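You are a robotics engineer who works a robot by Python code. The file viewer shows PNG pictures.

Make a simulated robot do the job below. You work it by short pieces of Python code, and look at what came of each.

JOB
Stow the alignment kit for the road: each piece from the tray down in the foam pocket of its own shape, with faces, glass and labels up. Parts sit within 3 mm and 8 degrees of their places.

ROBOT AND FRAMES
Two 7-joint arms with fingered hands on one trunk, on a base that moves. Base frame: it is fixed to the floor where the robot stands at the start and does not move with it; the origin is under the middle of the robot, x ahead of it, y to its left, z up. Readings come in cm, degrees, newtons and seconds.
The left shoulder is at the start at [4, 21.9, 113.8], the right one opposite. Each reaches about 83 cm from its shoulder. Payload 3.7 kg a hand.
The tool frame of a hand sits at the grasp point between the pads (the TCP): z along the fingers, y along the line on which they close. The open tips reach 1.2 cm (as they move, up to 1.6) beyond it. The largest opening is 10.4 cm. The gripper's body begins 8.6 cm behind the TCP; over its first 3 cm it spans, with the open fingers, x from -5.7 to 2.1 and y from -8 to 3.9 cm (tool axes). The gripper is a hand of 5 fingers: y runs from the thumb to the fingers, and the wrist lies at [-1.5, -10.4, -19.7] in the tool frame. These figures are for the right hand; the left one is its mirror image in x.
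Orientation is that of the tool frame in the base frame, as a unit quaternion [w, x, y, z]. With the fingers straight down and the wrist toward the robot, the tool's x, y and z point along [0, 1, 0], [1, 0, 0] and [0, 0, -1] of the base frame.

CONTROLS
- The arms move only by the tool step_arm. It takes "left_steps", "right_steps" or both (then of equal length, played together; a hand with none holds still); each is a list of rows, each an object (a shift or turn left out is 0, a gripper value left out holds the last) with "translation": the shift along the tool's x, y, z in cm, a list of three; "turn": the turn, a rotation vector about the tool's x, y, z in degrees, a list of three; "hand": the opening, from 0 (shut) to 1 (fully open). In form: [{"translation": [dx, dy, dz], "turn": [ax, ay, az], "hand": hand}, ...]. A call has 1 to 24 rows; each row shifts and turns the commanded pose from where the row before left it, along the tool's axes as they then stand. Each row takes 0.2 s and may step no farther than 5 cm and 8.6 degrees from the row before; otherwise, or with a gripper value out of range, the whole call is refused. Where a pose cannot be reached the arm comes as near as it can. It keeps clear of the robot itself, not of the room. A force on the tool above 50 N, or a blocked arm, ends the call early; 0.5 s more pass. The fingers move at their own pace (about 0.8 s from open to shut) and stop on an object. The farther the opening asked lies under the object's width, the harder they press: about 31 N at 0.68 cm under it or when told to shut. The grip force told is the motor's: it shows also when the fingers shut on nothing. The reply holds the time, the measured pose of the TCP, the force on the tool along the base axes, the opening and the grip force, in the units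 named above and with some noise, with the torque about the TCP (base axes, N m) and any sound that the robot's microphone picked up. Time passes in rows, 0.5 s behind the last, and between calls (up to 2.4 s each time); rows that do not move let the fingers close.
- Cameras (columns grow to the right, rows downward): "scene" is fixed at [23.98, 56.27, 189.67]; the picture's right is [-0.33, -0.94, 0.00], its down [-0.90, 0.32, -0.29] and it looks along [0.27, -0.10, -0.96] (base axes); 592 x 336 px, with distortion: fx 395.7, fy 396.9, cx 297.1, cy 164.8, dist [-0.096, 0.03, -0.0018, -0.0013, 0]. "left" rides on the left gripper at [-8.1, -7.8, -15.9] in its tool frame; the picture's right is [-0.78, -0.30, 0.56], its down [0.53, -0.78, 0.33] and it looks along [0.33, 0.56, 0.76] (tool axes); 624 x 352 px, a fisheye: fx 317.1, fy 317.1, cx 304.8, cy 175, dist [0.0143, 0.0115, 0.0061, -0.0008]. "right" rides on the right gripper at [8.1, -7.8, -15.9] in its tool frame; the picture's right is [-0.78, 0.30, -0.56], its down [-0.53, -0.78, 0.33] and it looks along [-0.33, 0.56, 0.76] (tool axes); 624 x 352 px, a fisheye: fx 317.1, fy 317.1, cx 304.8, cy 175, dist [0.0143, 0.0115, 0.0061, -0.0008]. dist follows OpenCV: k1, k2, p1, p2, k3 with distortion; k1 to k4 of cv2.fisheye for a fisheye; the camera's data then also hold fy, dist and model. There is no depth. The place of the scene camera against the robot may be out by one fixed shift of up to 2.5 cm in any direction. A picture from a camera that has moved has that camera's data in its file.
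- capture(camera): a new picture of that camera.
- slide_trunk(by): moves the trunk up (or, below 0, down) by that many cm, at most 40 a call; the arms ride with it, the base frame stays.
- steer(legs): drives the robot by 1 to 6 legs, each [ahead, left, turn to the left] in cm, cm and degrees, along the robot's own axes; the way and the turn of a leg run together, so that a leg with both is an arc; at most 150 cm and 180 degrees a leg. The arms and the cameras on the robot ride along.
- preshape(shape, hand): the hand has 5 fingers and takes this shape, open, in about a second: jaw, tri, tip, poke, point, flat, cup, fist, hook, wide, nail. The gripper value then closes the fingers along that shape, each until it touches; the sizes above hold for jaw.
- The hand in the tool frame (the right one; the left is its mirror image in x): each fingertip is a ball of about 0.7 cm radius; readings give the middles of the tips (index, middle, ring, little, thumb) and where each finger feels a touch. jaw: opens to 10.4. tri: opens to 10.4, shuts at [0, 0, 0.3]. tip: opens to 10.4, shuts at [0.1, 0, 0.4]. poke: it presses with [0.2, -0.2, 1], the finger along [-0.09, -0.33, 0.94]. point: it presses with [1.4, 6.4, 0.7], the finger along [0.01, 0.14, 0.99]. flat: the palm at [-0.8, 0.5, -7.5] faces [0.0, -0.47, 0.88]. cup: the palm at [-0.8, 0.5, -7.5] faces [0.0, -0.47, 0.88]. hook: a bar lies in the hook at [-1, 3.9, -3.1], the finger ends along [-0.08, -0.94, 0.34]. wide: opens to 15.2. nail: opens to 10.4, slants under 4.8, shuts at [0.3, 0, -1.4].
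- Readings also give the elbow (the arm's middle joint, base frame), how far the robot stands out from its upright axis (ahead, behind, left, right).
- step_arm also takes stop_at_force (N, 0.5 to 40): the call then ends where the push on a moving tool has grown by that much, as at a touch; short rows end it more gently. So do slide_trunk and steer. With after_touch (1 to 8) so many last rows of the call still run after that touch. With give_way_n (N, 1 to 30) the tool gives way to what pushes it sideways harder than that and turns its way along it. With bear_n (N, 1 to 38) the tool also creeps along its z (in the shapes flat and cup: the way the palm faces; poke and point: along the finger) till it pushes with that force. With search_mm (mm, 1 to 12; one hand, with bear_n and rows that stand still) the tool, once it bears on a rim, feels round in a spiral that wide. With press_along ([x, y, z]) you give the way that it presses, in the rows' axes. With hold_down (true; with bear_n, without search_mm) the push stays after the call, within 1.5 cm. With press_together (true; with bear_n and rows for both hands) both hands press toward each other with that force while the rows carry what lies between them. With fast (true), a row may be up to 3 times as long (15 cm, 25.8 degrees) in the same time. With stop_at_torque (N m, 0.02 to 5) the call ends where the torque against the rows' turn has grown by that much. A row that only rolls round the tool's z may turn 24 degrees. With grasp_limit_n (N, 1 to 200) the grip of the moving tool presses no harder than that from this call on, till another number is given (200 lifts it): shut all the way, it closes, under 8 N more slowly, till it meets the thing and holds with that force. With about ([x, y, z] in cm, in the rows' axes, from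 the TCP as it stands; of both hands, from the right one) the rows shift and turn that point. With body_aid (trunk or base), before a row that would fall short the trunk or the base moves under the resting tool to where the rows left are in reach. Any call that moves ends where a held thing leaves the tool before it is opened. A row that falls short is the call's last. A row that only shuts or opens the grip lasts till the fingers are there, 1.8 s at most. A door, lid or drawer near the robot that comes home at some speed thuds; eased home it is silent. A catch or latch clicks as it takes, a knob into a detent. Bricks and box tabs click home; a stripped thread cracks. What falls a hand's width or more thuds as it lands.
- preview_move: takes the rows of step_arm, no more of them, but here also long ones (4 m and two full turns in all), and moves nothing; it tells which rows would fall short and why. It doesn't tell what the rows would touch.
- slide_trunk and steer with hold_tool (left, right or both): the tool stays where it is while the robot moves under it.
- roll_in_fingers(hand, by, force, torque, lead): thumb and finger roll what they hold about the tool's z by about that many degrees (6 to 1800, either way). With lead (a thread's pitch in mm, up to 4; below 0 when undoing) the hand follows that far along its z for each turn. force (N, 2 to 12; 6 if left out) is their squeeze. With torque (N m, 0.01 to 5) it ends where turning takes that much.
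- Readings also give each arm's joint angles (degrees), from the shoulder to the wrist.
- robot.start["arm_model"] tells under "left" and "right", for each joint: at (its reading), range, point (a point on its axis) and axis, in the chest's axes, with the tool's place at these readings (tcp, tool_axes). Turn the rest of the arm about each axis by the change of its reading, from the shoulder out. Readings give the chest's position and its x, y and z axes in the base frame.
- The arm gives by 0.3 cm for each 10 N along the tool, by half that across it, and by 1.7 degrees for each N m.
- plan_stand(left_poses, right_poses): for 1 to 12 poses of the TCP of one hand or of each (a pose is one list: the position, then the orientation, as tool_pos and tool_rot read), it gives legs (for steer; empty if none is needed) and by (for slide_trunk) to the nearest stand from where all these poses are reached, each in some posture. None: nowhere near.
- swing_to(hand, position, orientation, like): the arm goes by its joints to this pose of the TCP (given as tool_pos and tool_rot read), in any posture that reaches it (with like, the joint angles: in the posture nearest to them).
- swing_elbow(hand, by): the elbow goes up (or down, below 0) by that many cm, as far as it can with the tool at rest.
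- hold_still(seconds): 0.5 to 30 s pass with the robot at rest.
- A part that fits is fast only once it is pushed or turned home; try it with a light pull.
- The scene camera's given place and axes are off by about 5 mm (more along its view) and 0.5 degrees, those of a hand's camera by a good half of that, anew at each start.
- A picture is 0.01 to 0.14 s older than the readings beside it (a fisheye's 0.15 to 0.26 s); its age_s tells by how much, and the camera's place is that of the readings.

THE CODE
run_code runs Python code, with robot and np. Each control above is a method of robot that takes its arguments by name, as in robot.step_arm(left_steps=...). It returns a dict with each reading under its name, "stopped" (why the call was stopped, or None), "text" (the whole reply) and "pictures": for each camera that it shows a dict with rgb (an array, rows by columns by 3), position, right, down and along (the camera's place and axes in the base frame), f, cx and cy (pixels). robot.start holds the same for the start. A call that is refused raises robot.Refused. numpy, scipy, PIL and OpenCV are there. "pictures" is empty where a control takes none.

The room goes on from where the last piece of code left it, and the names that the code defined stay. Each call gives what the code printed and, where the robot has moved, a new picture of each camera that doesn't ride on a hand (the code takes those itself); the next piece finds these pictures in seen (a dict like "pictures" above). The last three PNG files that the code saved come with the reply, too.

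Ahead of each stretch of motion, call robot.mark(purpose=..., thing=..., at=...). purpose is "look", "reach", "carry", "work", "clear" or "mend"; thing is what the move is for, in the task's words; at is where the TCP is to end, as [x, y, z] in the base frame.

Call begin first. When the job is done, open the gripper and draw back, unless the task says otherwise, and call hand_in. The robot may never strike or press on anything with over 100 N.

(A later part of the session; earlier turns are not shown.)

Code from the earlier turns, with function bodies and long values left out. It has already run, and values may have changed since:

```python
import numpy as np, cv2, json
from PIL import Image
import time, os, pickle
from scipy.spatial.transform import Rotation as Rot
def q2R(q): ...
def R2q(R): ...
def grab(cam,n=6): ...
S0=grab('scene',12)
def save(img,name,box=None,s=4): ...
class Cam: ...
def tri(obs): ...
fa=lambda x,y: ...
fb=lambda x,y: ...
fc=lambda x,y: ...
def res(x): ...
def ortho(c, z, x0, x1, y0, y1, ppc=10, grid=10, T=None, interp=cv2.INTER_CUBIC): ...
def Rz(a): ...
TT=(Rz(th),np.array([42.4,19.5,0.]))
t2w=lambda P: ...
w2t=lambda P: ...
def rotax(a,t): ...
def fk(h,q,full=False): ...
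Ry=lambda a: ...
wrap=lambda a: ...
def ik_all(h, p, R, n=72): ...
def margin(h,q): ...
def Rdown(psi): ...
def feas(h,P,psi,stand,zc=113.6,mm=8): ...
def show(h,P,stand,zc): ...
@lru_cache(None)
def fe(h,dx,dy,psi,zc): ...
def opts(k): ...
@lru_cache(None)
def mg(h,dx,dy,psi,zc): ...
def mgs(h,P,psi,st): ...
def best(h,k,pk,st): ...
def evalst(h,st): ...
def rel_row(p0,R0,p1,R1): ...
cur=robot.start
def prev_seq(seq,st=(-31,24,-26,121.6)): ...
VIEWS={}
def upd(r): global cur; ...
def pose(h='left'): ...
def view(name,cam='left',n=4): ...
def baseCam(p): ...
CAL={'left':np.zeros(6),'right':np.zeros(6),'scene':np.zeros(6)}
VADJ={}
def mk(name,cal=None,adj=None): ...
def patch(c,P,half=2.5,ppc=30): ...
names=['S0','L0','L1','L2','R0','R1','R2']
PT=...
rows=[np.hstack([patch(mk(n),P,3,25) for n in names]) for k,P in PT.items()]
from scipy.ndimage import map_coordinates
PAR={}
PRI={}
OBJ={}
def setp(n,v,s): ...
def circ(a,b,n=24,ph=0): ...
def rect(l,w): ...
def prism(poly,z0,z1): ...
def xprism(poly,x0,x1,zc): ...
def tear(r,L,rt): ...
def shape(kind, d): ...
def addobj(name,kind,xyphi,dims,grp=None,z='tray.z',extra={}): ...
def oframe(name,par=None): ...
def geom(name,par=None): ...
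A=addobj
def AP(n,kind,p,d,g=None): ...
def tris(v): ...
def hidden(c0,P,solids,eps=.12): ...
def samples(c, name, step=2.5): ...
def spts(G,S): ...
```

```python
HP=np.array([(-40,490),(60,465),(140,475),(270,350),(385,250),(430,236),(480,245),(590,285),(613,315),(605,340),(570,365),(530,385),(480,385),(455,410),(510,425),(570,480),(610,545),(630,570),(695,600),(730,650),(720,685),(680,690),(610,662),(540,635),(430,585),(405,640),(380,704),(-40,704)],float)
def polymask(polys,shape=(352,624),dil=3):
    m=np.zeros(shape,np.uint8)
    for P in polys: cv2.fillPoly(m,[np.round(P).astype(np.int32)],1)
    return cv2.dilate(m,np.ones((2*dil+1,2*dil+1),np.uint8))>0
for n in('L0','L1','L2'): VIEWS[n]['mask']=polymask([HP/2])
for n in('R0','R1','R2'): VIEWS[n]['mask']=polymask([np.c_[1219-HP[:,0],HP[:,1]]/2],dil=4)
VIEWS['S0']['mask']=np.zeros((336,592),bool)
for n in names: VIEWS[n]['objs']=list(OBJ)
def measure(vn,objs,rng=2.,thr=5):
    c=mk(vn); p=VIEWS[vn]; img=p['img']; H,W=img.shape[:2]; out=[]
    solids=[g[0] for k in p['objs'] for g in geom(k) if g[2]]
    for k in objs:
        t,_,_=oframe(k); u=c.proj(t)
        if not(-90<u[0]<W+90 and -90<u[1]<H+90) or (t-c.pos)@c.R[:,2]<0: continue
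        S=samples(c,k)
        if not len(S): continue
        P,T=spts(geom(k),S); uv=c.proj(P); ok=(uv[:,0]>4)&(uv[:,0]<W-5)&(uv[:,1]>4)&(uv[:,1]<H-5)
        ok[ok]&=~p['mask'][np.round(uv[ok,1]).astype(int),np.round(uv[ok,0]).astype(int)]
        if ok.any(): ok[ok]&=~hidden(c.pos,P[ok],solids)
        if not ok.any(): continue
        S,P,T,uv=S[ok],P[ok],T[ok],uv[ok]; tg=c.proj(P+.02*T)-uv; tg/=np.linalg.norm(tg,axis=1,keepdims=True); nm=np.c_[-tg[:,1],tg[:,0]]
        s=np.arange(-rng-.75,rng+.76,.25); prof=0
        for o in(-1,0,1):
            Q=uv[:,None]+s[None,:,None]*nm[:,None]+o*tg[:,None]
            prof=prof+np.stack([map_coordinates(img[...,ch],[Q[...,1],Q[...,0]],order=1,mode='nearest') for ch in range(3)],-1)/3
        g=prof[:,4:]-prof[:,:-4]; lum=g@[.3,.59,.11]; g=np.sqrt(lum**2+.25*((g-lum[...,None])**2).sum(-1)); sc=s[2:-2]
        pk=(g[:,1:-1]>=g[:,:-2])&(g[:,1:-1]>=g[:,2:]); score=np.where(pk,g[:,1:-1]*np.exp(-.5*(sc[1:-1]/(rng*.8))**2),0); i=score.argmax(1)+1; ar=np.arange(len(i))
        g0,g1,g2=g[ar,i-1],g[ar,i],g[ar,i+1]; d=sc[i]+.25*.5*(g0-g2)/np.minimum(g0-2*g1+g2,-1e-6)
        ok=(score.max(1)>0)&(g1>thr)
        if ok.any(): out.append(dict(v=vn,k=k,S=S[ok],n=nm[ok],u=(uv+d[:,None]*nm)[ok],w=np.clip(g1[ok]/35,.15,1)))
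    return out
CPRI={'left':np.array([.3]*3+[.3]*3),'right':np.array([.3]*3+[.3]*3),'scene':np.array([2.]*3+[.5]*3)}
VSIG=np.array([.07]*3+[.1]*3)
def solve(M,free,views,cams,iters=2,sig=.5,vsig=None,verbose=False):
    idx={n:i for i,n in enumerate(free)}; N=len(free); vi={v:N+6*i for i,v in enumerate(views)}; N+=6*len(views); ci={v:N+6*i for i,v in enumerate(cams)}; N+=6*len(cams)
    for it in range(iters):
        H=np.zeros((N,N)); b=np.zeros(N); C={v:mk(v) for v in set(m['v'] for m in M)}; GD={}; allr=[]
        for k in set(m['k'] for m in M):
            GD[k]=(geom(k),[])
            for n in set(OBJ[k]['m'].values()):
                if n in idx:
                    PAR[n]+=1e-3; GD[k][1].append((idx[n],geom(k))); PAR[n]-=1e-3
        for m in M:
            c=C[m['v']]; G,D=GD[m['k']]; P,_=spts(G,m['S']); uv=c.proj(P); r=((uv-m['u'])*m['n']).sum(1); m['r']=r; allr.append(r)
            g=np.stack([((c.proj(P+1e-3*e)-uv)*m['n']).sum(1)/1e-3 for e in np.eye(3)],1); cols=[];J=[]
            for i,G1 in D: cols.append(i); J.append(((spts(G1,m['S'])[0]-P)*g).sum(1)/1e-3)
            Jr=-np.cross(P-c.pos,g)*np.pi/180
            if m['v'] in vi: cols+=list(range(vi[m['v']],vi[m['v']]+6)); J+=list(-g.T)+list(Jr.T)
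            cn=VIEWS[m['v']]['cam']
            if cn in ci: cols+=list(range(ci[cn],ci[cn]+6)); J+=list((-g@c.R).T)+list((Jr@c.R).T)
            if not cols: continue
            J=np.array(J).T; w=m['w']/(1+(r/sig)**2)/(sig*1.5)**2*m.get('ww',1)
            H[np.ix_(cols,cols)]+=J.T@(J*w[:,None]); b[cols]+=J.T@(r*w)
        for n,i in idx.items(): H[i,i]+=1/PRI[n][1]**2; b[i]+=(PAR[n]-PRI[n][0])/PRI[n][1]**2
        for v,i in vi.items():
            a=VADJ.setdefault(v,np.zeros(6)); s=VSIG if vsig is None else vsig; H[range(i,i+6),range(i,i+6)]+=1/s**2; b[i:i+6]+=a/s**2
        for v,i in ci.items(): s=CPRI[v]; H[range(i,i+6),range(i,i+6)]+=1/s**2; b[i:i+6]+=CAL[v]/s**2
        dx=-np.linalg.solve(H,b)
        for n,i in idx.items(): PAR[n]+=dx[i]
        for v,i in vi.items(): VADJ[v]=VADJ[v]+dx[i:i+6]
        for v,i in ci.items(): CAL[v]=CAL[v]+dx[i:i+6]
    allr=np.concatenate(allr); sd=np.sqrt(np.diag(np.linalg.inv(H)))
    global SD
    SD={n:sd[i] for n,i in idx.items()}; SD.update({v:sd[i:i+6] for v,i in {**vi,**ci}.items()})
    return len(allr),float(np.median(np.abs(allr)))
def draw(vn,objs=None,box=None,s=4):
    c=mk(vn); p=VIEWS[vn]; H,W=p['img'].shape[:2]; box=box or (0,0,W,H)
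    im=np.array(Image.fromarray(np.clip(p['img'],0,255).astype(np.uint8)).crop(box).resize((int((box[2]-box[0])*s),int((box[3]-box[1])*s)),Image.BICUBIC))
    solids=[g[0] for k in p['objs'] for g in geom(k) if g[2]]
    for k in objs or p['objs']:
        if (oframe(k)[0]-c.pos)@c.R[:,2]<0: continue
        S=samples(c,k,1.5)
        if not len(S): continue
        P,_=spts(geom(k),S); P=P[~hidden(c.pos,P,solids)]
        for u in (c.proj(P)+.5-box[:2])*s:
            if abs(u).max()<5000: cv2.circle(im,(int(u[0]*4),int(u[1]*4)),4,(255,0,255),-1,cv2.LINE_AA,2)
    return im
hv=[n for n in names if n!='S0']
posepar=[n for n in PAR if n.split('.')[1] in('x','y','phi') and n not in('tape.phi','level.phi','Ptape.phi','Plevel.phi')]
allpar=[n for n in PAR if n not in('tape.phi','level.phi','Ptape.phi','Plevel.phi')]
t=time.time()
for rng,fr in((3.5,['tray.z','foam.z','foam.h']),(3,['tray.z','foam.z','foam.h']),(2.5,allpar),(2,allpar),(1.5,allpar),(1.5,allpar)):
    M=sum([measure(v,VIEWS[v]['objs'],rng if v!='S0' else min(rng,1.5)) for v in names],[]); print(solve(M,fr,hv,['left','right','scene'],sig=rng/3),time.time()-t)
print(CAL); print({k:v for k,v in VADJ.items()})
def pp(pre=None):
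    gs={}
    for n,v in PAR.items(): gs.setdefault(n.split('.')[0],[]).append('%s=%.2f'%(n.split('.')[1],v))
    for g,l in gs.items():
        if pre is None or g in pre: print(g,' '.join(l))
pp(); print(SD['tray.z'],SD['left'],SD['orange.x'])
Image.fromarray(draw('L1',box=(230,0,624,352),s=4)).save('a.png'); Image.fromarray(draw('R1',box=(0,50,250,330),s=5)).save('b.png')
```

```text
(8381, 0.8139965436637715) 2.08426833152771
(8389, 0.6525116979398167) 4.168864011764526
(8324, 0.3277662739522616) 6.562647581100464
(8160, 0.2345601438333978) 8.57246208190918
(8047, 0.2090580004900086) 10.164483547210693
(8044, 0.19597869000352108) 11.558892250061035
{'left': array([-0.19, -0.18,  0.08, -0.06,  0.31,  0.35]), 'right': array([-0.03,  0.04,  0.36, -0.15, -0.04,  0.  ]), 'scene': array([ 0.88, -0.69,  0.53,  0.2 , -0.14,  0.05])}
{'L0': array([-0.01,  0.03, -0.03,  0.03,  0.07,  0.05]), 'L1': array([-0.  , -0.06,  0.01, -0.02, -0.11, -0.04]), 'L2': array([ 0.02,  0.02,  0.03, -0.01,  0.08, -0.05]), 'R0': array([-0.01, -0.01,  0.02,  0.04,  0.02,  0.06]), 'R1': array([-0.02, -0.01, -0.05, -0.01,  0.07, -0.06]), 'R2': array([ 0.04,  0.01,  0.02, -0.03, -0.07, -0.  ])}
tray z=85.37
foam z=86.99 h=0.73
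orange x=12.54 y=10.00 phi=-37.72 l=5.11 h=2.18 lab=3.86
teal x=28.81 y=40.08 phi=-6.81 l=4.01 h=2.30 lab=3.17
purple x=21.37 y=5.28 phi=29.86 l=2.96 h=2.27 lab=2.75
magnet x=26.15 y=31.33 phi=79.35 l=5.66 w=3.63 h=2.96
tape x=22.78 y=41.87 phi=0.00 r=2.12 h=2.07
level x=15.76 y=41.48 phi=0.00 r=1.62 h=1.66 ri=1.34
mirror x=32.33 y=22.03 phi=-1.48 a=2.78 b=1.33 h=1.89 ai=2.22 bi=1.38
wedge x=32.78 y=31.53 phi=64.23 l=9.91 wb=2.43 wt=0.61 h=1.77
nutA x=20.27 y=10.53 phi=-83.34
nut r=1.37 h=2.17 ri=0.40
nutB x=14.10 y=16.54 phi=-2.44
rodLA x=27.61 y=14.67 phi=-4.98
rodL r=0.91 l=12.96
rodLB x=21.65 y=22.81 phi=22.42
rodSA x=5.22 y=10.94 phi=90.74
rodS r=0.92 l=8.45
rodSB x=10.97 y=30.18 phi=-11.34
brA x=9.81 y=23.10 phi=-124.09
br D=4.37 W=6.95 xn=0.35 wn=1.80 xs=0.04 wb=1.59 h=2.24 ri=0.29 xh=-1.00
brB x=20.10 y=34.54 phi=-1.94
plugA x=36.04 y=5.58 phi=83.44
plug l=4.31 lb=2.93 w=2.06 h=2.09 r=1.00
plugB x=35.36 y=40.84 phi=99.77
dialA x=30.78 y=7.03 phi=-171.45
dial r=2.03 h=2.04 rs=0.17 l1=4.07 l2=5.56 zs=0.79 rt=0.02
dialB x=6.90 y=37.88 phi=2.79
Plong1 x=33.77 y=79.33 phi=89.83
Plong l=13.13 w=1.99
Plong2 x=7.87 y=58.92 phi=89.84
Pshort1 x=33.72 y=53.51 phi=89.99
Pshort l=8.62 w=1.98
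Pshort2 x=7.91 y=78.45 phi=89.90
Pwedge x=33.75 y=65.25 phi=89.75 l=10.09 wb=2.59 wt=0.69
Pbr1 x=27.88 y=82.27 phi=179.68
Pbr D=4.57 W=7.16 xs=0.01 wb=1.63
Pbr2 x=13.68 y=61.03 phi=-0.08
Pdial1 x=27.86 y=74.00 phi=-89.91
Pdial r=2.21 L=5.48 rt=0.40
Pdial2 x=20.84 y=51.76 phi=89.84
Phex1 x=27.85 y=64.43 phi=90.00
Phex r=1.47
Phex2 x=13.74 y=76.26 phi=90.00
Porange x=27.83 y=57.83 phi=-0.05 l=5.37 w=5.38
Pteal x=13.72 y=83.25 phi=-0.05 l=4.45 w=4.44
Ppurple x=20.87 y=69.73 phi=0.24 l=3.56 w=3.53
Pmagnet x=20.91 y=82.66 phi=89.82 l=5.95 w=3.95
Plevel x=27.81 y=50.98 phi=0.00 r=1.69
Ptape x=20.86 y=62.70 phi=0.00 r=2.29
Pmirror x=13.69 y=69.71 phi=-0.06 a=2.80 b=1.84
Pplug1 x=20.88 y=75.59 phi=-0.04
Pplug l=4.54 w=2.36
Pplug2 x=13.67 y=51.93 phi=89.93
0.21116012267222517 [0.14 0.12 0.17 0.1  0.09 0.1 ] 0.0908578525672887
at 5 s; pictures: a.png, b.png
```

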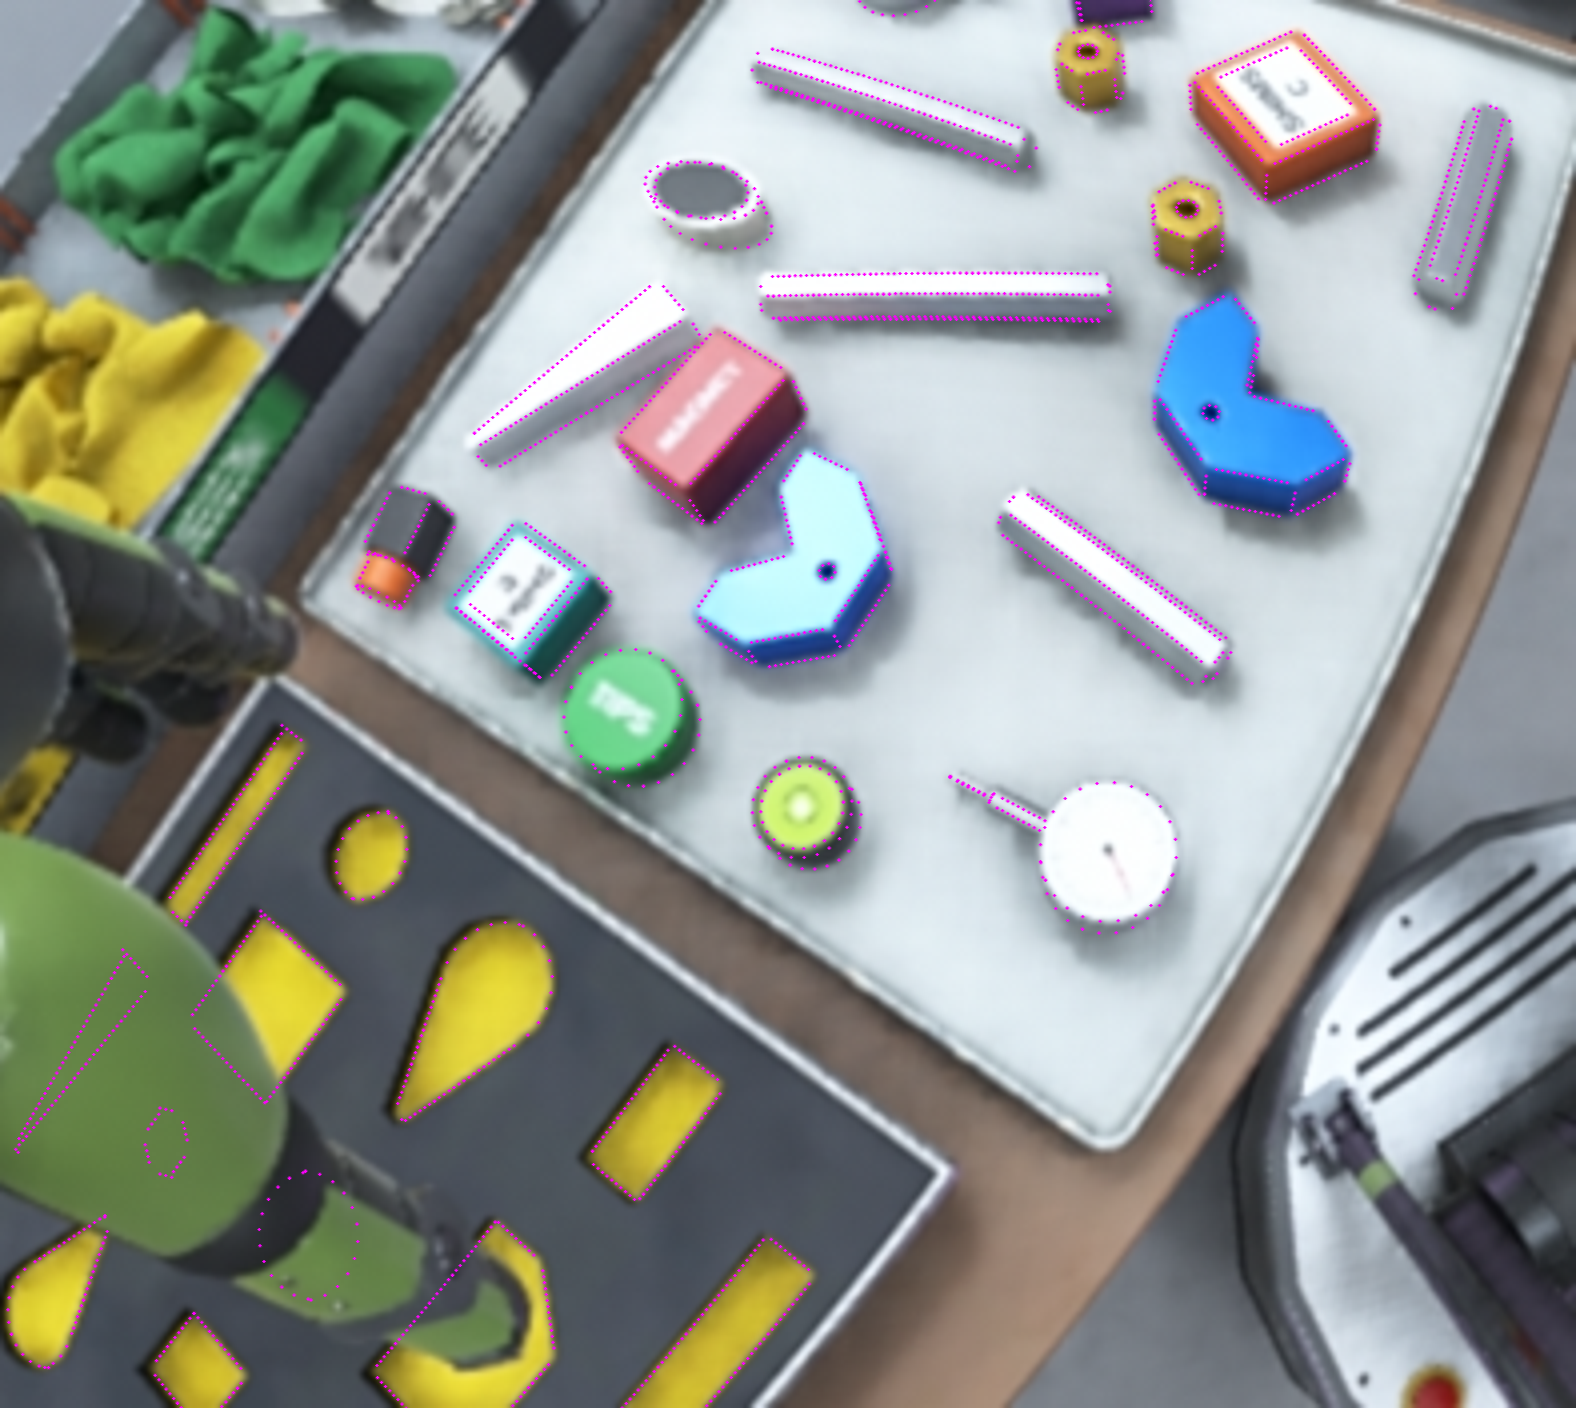

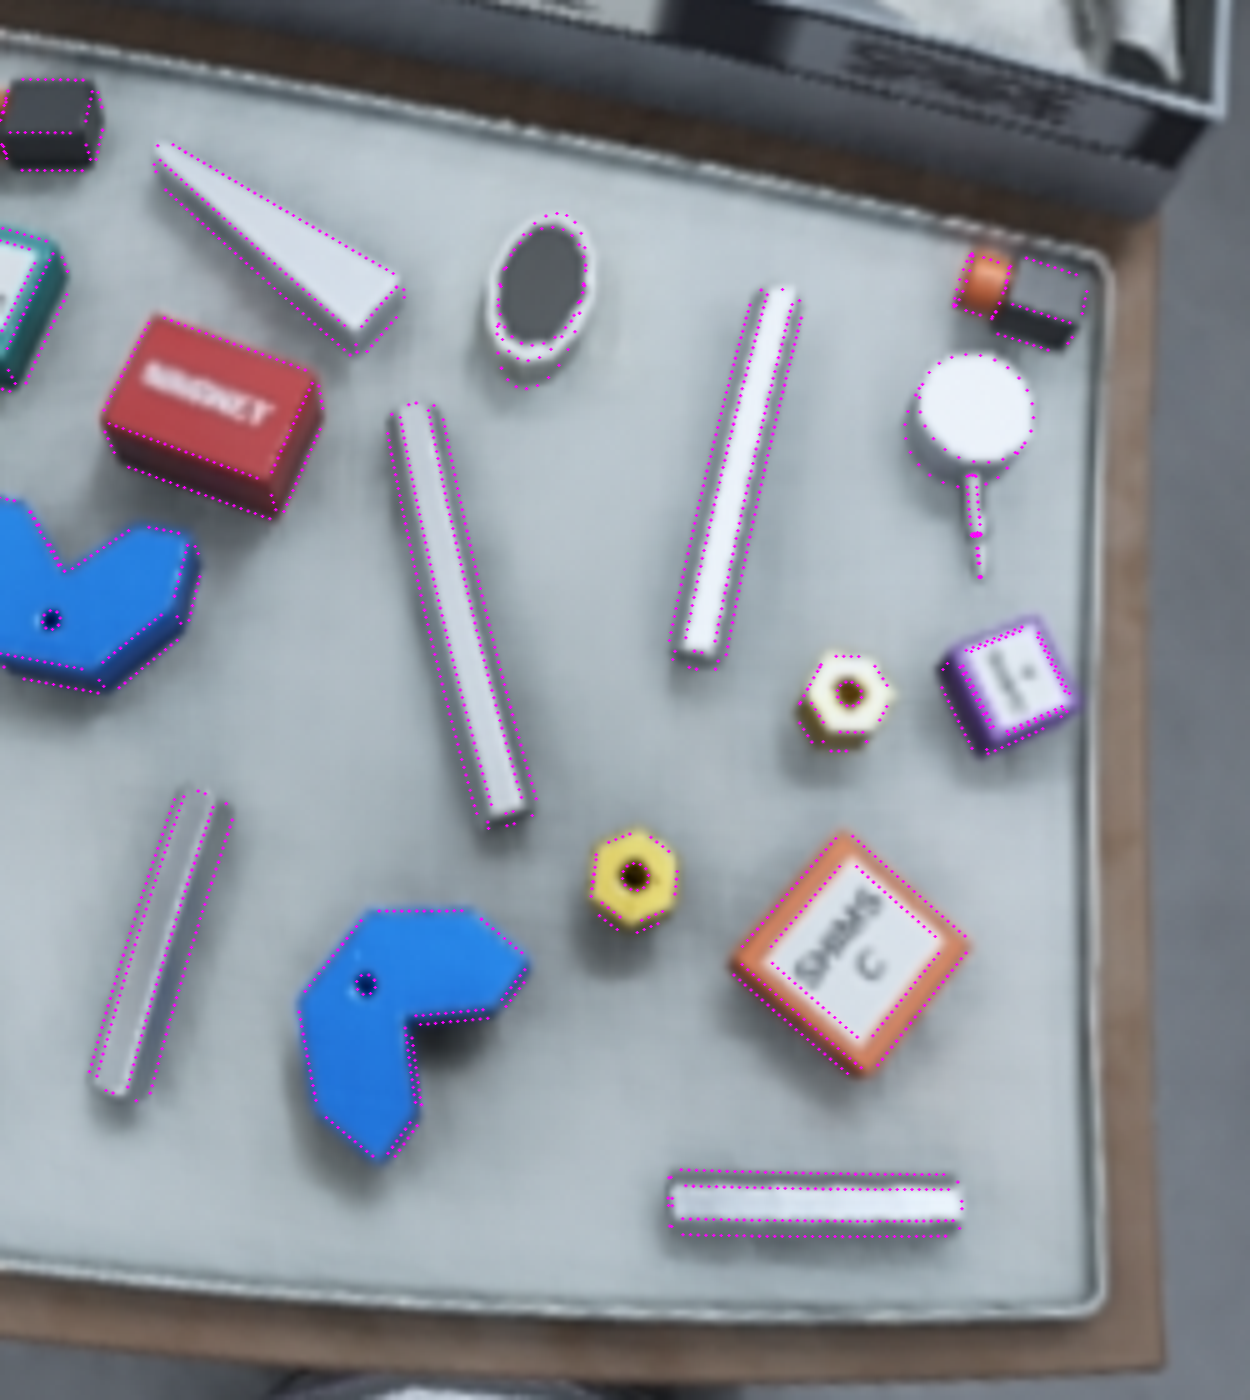

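```python
_shape0=shape
def shape(kind,d):
    if kind=='lbox': return [(prism(rect(d['l'],d['l']),0,d['h']),0,1),(prism(rect(d['lab'],d['lab2']),d['h'],d['h']+.01),0,0)]
    if kind=='ring': return [(prism(rect(d['l'],d['w']),0,.01),0,0)]
    return _shape0(kind,d)
for k,l,lab in(('orange',5.1,3.9),('teal',4.16,3.15),('purple',3.26,2.4)):
    setp(k+'.l',l,.03); setp(k+'.lab',lab,.2); setp(k+'.lab2',lab,.2); OBJ[k]['m']['lab2']=k+'.lab2'
setp('mirror.a',2.66,.03); setp('mirror.b',1.70,.03); setp('dial.rs',.32,.02); setp('dial.rt',.17,.02); setp('dial.zs',1.0,.05)
allpar=[n for n in PAR if n not in('tape.phi','level.phi','Ptape.phi','Plevel.phi')]
for rng in(1.2,1.,1.,1.):
    M=sum([measure(v,VIEWS[v]['objs'],rng) for v in names],[]); print(solve(M,allpar,hv,['left','right','scene'],sig=.4))
print(CAL); pp(['tray','foam','orange','teal','purple','mirror','dial','dialA','dialB','rodL','rodS'])
def toolT(rd,h='left'): return w2t(rd[h+'_tool_pos']),TT[0].T@q2R(rd[h+'_tool_rot'])
def toolV(vn):
    # tool pose that goes with a view, corrected like its camera
    p=VIEWS[vn]; t,R=toolT(p['rd'],p['cam']); c=mk(vn); c0=mk(vn,adj=np.zeros(6)); dR=c.R@c0.R.T
    return c.pos+dR@(t-c0.pos),dR@R
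for vn in('L0','L1','L2'):
    t,R=toolT(VIEWS[vn]['rd']); pos,Rc=VIEWS[vn]['base']; print((pos-t)@R,(R.T@Rc).T.round(4).tolist())
def drawtips(im,vn,box,s,r=.7):
    c=mk(vn); t,R=toolV(vn)
    for f in VIEWS[vn]['rd'][VIEWS[vn]['cam']+'_fingertips']:
        P=t+R@f; d=P-c.pos; d/=np.linalg.norm(d); a=np.cross(d,[0,0,1]); a/=np.linalg.norm(a); b=np.cross(d,a)
        for u in (c.proj(P+circ(r,r,40)@np.array([a,b]))+.5-box[:2])*s: cv2.circle(im,(int(u[0]*4),int(u[1]*4)),4,(0,255,255),-1,cv2.LINE_AA,2)
    return im
box=(220,120,400,352); Image.fromarray(np.hstack([drawtips(draw(v,['tape'],box,5),v,box,5) for v in('L0','L2')])).save('a.png')
# rim / bin: same strips seen from several cameras
def strip(vn,z,x0,x1,y0,y1,ppc=30): return ortho(mk(vn),z,x0,x1,y0,y1,ppc,1000)
Image.fromarray(np.hstack([ortho(mk(v),86,30,46,0,10,34,2) for v in('S0','L0','R0','R1')])).save('b.png')
Image.fromarray(np.hstack([ortho(mk(v),86,30,46,38,50,34,2) for v in('S0','L1','L2')])).save('c.png')
```

```text
(7909, 0.18491123044945484)
(7910, 0.17509053810871422)
(7930, 0.1750628116136757)
(7927, 0.1757073807107079)
{'left': array([-0.24, -0.2 ,  0.09, -0.08,  0.36,  0.39]), 'right': array([-0.02,  0.06,  0.4 , -0.18, -0.08,  0.03]), 'scene': array([ 0.9 , -0.82,  0.55,  0.12, -0.15,  0.07])}
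tray z=85.37
foam z=87.02 h=0.73
orange x=12.50 y=10.01 phi=-37.70 l=5.10 h=2.20 lab=4.25 lab2=3.73
teal x=28.83 y=40.06 phi=-7.02 l=4.10 h=2.26 lab=3.14 lab2=3.20
purple x=21.46 y=5.21 phi=29.16 l=3.25 h=2.22 lab=2.82 lab2=2.52
mirror x=32.32 y=22.02 phi=-1.10 a=2.72 b=1.75 h=1.84 ai=2.21 bi=1.38
rodL r=0.92 l=12.96
rodS r=0.93 l=8.44
dialA x=30.75 y=7.03 phi=-171.00
dial r=2.03 h=2.02 rs=0.27 l1=3.98 l2=5.56 zs=0.99 rt=0.17
dialB x=6.89 y=37.89 phi=1.99
[ -8.03  -7.96 -15.91] [[-0.7765, -0.2968, 0.5558], [0.5351, -0.7764, 0.3329], [0.3327, 0.5559, 0.7617]]
[ -8.12  -8.08 -15.98] [[-0.7772, -0.2973, 0.5545], [0.5337, -0.7783, 0.3308], [0.3332, 0.553, 0.7636]]
[ -8.15  -7.86 -15.85] [[-0.7755, -0.2959, 0.5577], [0.5349, -0.7772, 0.3315], [0.3353, 0.5554, 0.761]]
at 5 s; pictures: a.png, b.png, c.png
```

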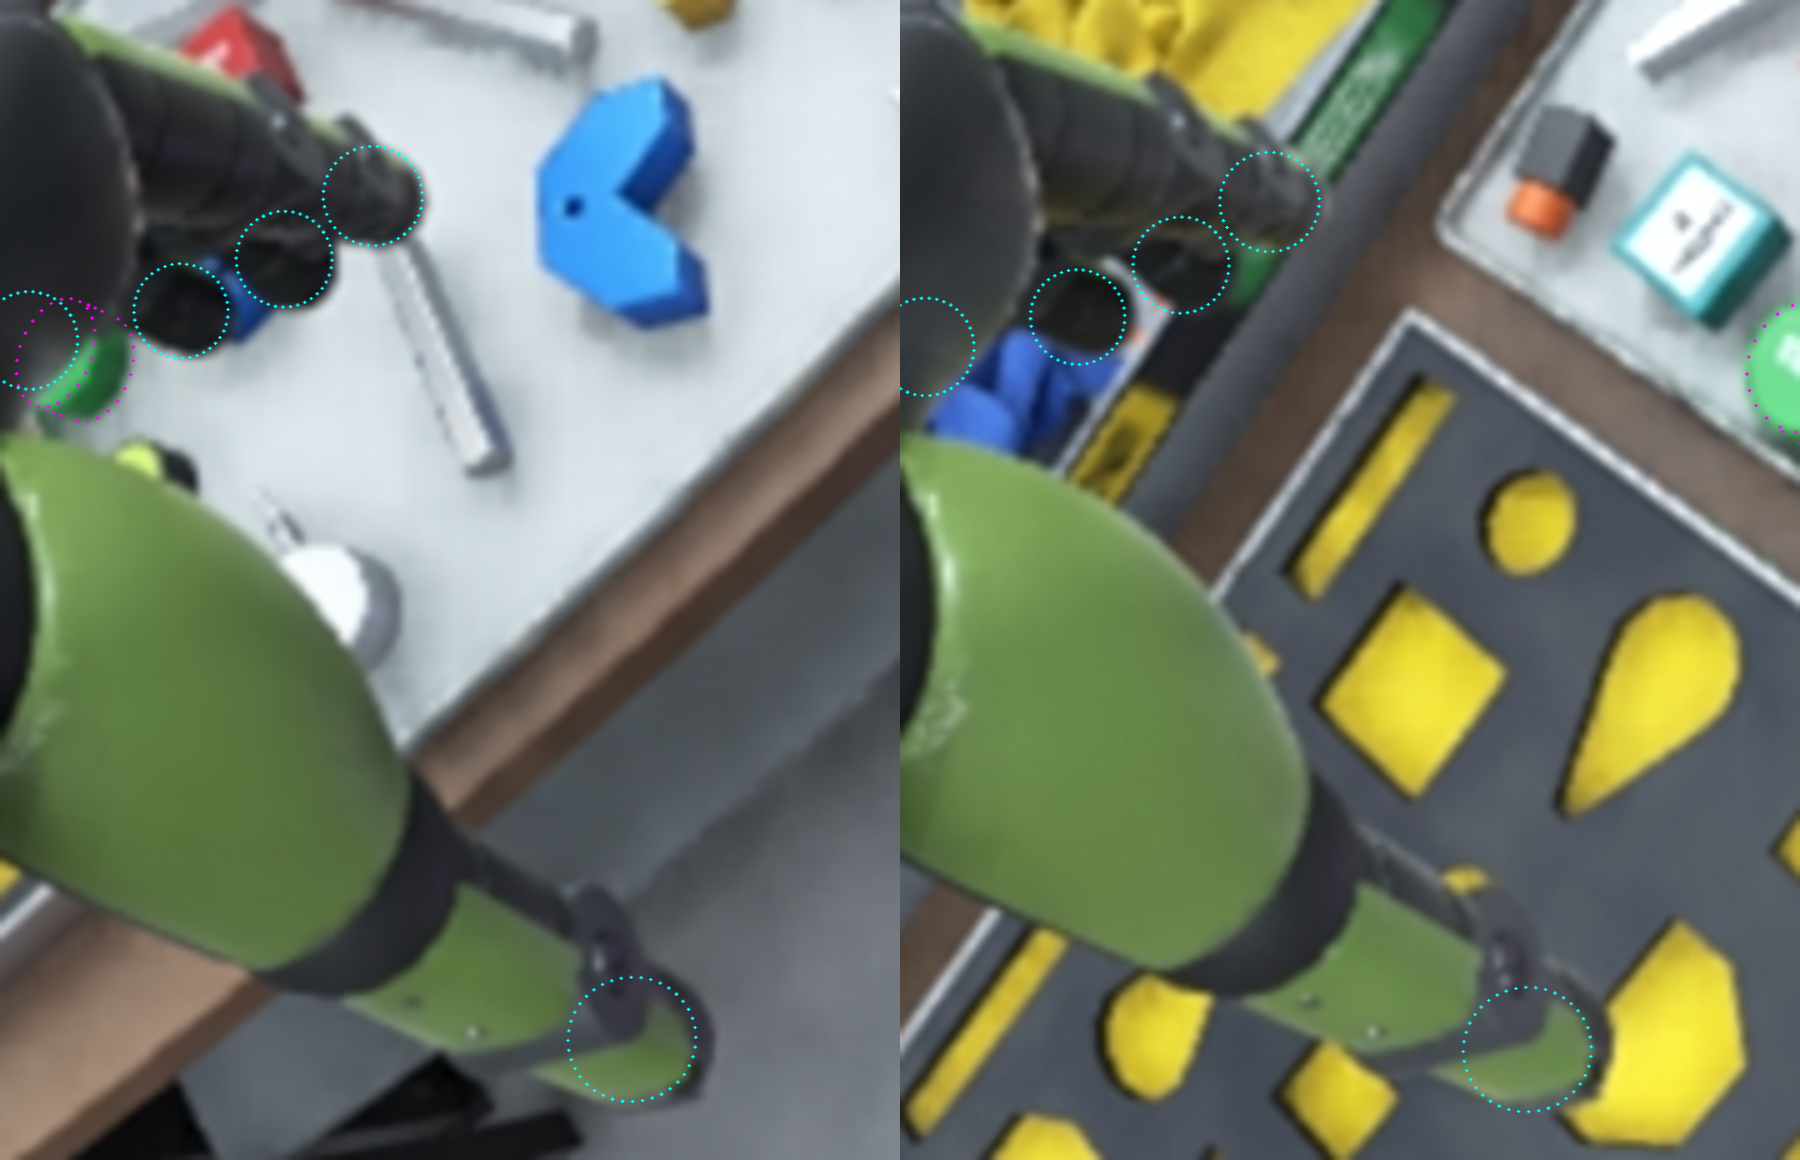

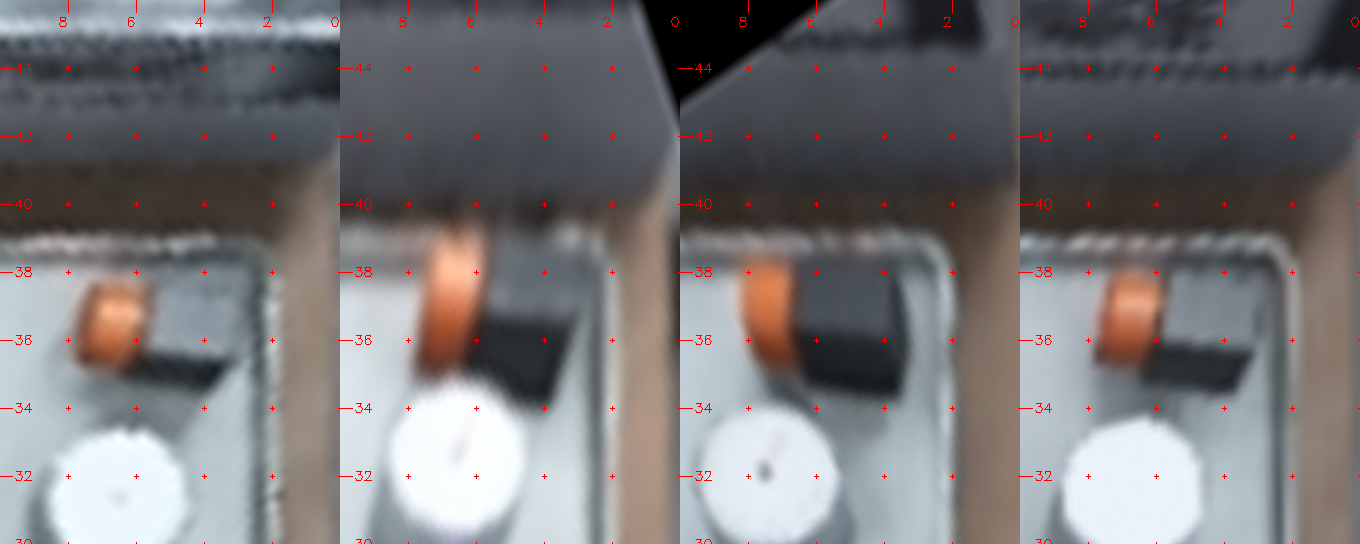

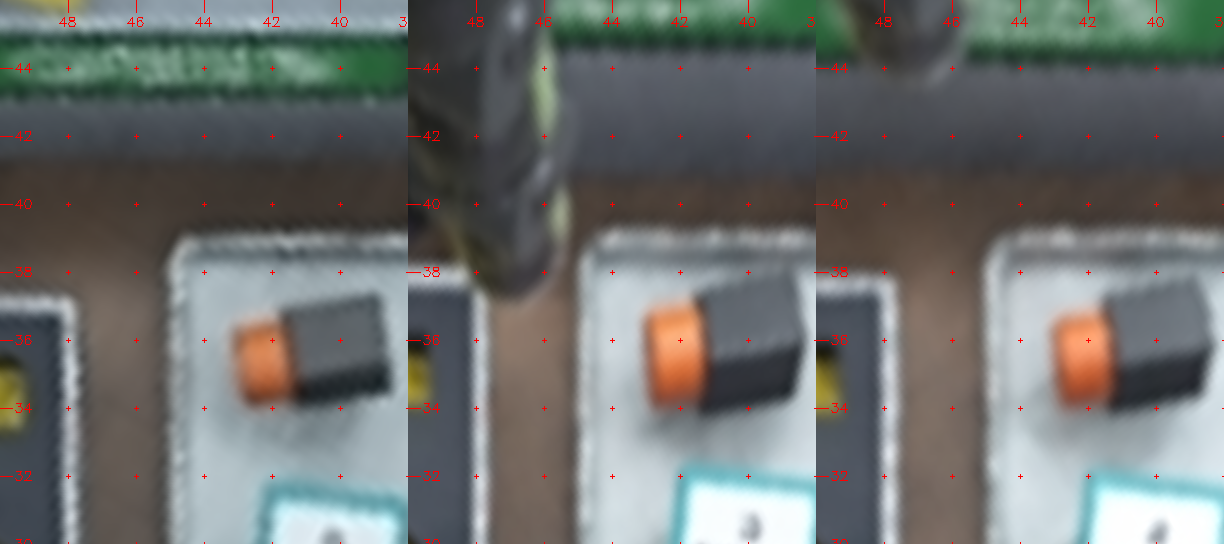

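```python
MOUNT=[]
def mount_sample(vn):
    t,R=toolT(VIEWS[vn]['rd']); pos,Rc=baseCam(VIEWS[vn]); MOUNT.append(((pos-t)@R,R.T@Rc))
for vn in('L0','L1','L2'): mount_sample(vn)
def mount():
    return np.mean([m[0] for m in MOUNT],0),Rot.from_matrix(np.array([m[1] for m in MOUNT])).mean().as_matrix()
def toolV(vn):
    # tool pose (table frame) from the camera's fitted pose
    c=mk(vn); mp,mR=mount(); k=CAL['left']; mp=mp+mR@k[:3]; mR=mR@Rot.from_rotvec(np.radians(k[3:])).as_matrix()
    R=c.R@mR.T; return c.pos-R@mp,R
def psi_of(R): return np.degrees(np.arctan2(R[1,1]-R[0,0],R[0,1]+R[1,0]))
def smooth_path(pts,rad):
    pts=[np.array(p,float) for p in pts]; out=[pts[0]]
    for i in range(1,len(pts)-1):
        a,b,c=pts[i-1],pts[i],pts[i+1]; la,lc=np.linalg.norm(b-a),np.linalg.norm(c-b)
        ra=min(rad[i-1][0],la*(.95 if i==1 else .5)); rc=min(rad[i-1][1],lc*(.95 if i==len(pts)-2 else .5))
        A_=b+(a-b)*ra/max(la,1e-9); C_=b+(c-b)*rc/max(lc,1e-9)
        out+=[(1-t)**2*A_+2*t*(1-t)*b+t*t*C_ for t in np.linspace(0,1,25)]
    out.append(pts[-1]); out=np.array(out); s=np.r_[0,np.cumsum(np.linalg.norm(np.diff(out,axis=0),axis=1)+1e-9)]
    ss=np.linspace(0,s[-1],600); return np.stack([np.interp(ss,s,out[:,i]) for i in range(3)],1),ss
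def plan(p0,R0,vias,R1,dpsi=None,hand=None,s0=0.,s1=0.,rad=None,v=4.8,w=8.3,v0=1.2,v1=1.2,acc=1.3,n=None,hs=None):
    # smooth path through vias; the turn runs between s0 cm after the start and s1 cm before the end
    P,ss=smooth_path([p0]+list(vias),rad or [(5,10)]*(len(vias)-1)); L=ss[-1]
    u=np.clip((ss-s0)/max(L-s0-s1,1e-6),0,1); k=.12; u=np.where(u<k,u*u/(2*k),np.where(u>1-k,1-k-(1-u)**2/(2*k),u-k/2))/(1-k)
    if dpsi is None: dpsi=wrap(psi_of(R1)-psi_of(R0))
    rest=Rot.from_matrix((Rz(np.radians(dpsi))@R0).T@R1).as_rotvec(); ang=np.hypot(dpsi,np.degrees(np.linalg.norm(rest)))
    ds=ss[1]; vl=np.minimum(v,w/np.maximum(np.gradient(u*ang,ss),1e-6))
    vl=np.minimum(vl,np.minimum(np.sqrt(v0**2+2*acc*ss),np.sqrt(v1**2+2*acc*(L-ss))))
    T=np.r_[0,np.cumsum(ds/vl[1:])]; N=n or max(1,int(np.ceil(T[-1]))); out=[]
    for i in range(1,N+1):
        s=np.interp(T[-1]*i/N,T,ss); uu=np.interp(s,ss,u); hd=None
        if hand is not None:
            a,b=hs or (s0,L-s1); hd=hand[0]+(hand[1]-hand[0])*float(np.clip((s-a)/max(b-a,1e-6),0,1))
        out.append((np.array([np.interp(s,ss,P[:,j]) for j in range(3)]),Rz(np.radians(dpsi*uu))@R0@Rot.from_rotvec(rest*uu).as_matrix(),hd))
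    return out
def torows(p,R,W):
    rows=[]
    for p1,R1,hd in W:
        r=rel_row(p,R,p1,R1)
        if hd is not None: r['hand']=float(hd)
        rows.append(r); p,R=p1,R1
    return rows
robot.mark(purpose='reach',thing='bubble level',at=[float(v) for v in t2w([15.8,41.5,87])])
r=upd(robot.preshape(shape='tri',hand='left')); print(r['text'])
view('L3'); mount_sample('L3')
save(VIEWS['L3']['img'],'a.png',None,2)
p,R=toolV('L3'); print(p,psi_of(R))
W=plan(p,R,[(15.76,41.48,98),(15.76,41.48,91)],Rdown(-26),hand=(1,.45)); print(len(W))
pr,Rr=toolT(cur,'right'); print(pr,psi_of(Rr))
tgt=np.array([-31.3,24.4,0])+Rz(np.radians(-26))@[33,-27,116]
Wr=plan(pr,Rr,[tgt],Rdown(5),n=len(W)); print(tgt,len(plan(pr,Rr,[tgt],Rdown(5))))
print(robot.preview_move(left_steps=torows(p,R,W),right_steps=torows(pr,Rr,Wr))['text'])
```

```text
t: 5.5
left_tool_pos: [44.4, 70.78, 116.32]
left_tool_rot: [0.0, 0.783, 0.622, -0.001]
left_wrist_force: [0.0, 0.4, -0.1]
left_moment: [0.01, -0.02, 0.03]
left_finger_gap: 10.2
left_gripper_force: 0.1
left_shape: tri
left_fingertips: [[-0.82, 5.86, 0.29], [0.85, 5.98, 0.36], [2.52, -0.73, -5.01], [3.59, -1.01, -5.64], [0.07, -6.0, 0.14]]
left_joint angles: [-26.4, 72.8, 76.4, 129.2, 91.6, -104.0, 23.0]
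left_elbow: [19.76, 87.3, 114.52]
right_tool_pos: [48.9, 29.14, 125.62]
right_tool_rot: [0.0, 0.783, 0.622, -0.001]
right_wrist_force: [0.1, 0.6, 0.0]
right_moment: [-0.01, 0.02, -0.01]
right_finger_gap: 10.35
right_gripper_force: 0.1
right_shape: jaw
right_fingertips: [[0.52, 5.77, 0.28], [-1.08, 5.97, 0.43], [-2.86, 5.89, 0.02], [-4.32, 5.72, -1.91], [-0.04, -5.89, 0.27]]
right_joint angles: [116.1, 12.1, -72.7, 97.0, -99.1, 105.9, -97.9]
right_elbow: [32.0, 2.75, 135.62]
trunk travel left (down, up): [-45.0, 2.1]
robot x, y, heading: [6.6, 36.25, -12.9]
stands out: [50.2, 30.7, 59.5, 32.6]
chest position: [6.88, 36.24, 121.26]
chest axes: [[0.9745, -0.2246, -0.0012], [0.2246, 0.9745, -0.0021], [0.0016, 0.0018, 1.0]]
[ 13.64  49.34 116.35] -26.253067905023556
8
[  8.53   7.9  125.62] -26.274105868545117
[-13.48 -14.33 116.  ] 9
every row is in reach
left fingertips at the last pose, as now bent (base frame): [[53.5, 61.3, 90.9], [54.0, 62.9, 90.8], [47.8, 66.0, 96.2], [47.8, 67.1, 96.8], [42.3, 64.7, 91.0]]
right fingertips at the last pose, as now bent (base frame): [[37.7, 4.7, 115.7], [38.3, 3.1, 115.6], [38.9, 1.5, 116.0], [39.1, 0.0, 117.9], [26.8, 0.4, 115.8]]
at 6 s; pictures: scene, a.png
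```

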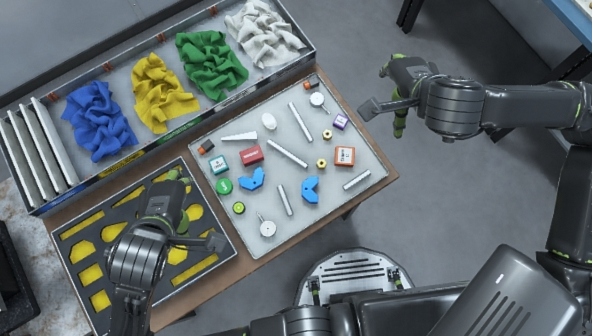

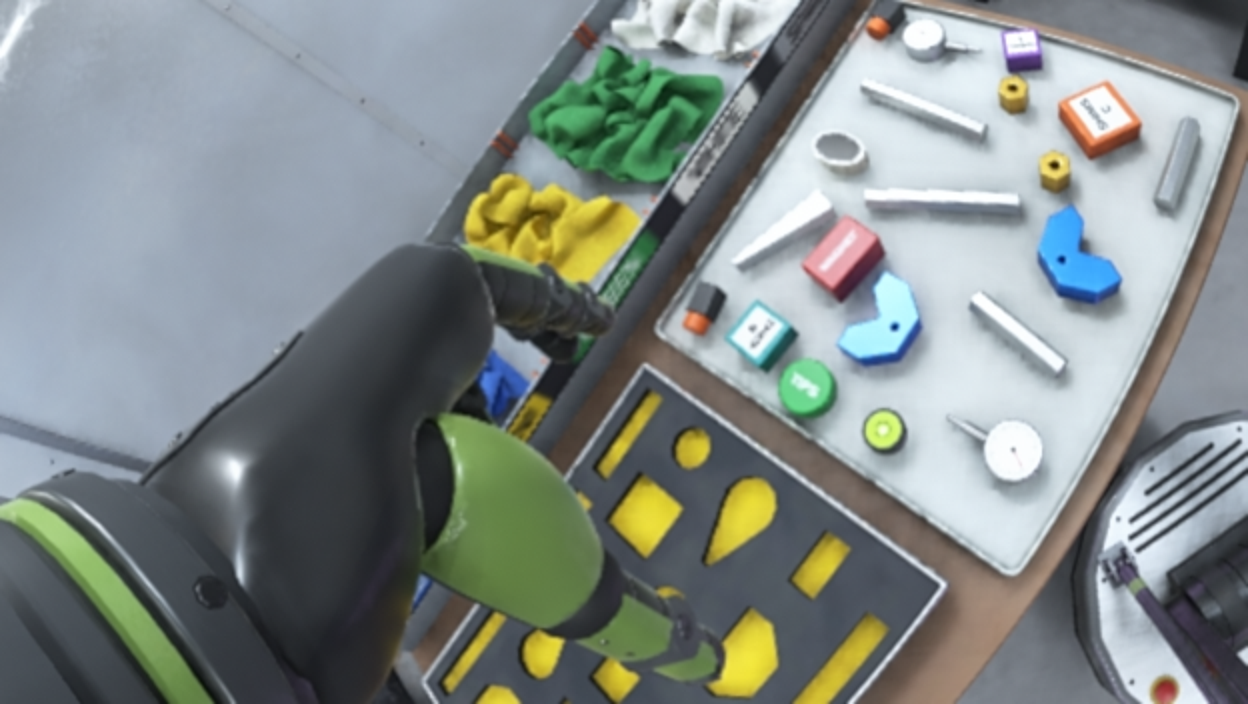

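```python
W=plan(p,R,[(15.76,41.48,98),(15.76,41.48,90.5)],Rdown(-26),hand=(1,.43),n=10)
Wr=plan(pr,Rr,[tgt],Rdown(5),n=10)
robot.mark(purpose='reach',thing='bubble level',at=[float(v) for v in t2w([15.76,41.48,86.9])])
r=upd(robot.step_arm(left_steps=torows(p,R,W),right_steps=torows(pr,Rr,Wr))); print(r['text'])
view('L4'); mount_sample('L4'); view('R4','right')
print(toolV('L4')[0],psi_of(toolV('L4')[1]),toolV('L4')[1][:,2]*57.3, toolT(cur)[0])
save(VIEWS['L4']['img'],'a.png',None,2.4); save(VIEWS['R4']['img'],'b.png',(0,0,312,352),4)
```

```text
t: 8.7
left_tool_pos: [47.83, 63.3, 90.85]
left_tool_rot: [0.0, 0.783, 0.622, 0.0]
left_wrist_force: [0.5, -0.3, -0.8]
left_moment: [0.01, -0.02, 0.03]
left_finger_gap: 4.41
left_gripper_force: 0.0
left_shape: tri
left_fingertips: [[-0.94, 2.92, 0.29], [0.9, 3.01, 0.34], [2.47, -0.73, -5.5], [3.61, -0.76, -6.1], [0.06, -3.11, 0.25]]
left_joint angles: [-39.7, 66.1, 24.9, 135.1, 43.8, -60.4, 37.3]
left_elbow: [15.82, 86.53, 110.59]
right_tool_pos: [32.46, 2.27, 115.78]
right_tool_rot: [-0.001, 0.586, 0.81, 0.0]
right_wrist_force: [0.3, 0.0, 0.7]
right_moment: [-0.01, -0.01, -0.03]
right_finger_gap: 10.35
right_gripper_force: 0.0
right_shape: jaw
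right_fingertips: [[0.52, 5.77, 0.28], [-1.08, 5.97, 0.43], [-2.86, 5.89, 0.02], [-4.32, 5.72, -1.91], [-0.04, -5.89, 0.27]]
right_joint angles: [100.6, 87.6, -65.1, 134.0, -76.1, 79.6, -160.4]
right_elbow: [1.28, -17.69, 122.68]
left joints allow a turn about the tool's z of: [220.0, -60.0]
right joints allow a turn about the tool's z of: [340.0, 0.0]
trunk travel left (down, up): [-45.0, 2.1]
robot x, y, heading: [6.6, 36.25, -12.9]
stands out: [40.7, 30.8, 59.0, 60.2]
chest position: [6.7, 36.05, 121.14]
chest axes: [[0.9745, -0.2246, -0.0002], [0.2246, 0.9745, -0.0001], [0.0002, 0.0001, 1.0]]
[15.28 41.37 90.88] -26.299247038292084 [ -0.02  -0.09 -57.3 ] [15.29 41.4  90.85]
at 9 s; pictures: scene, a.png, b.png
```

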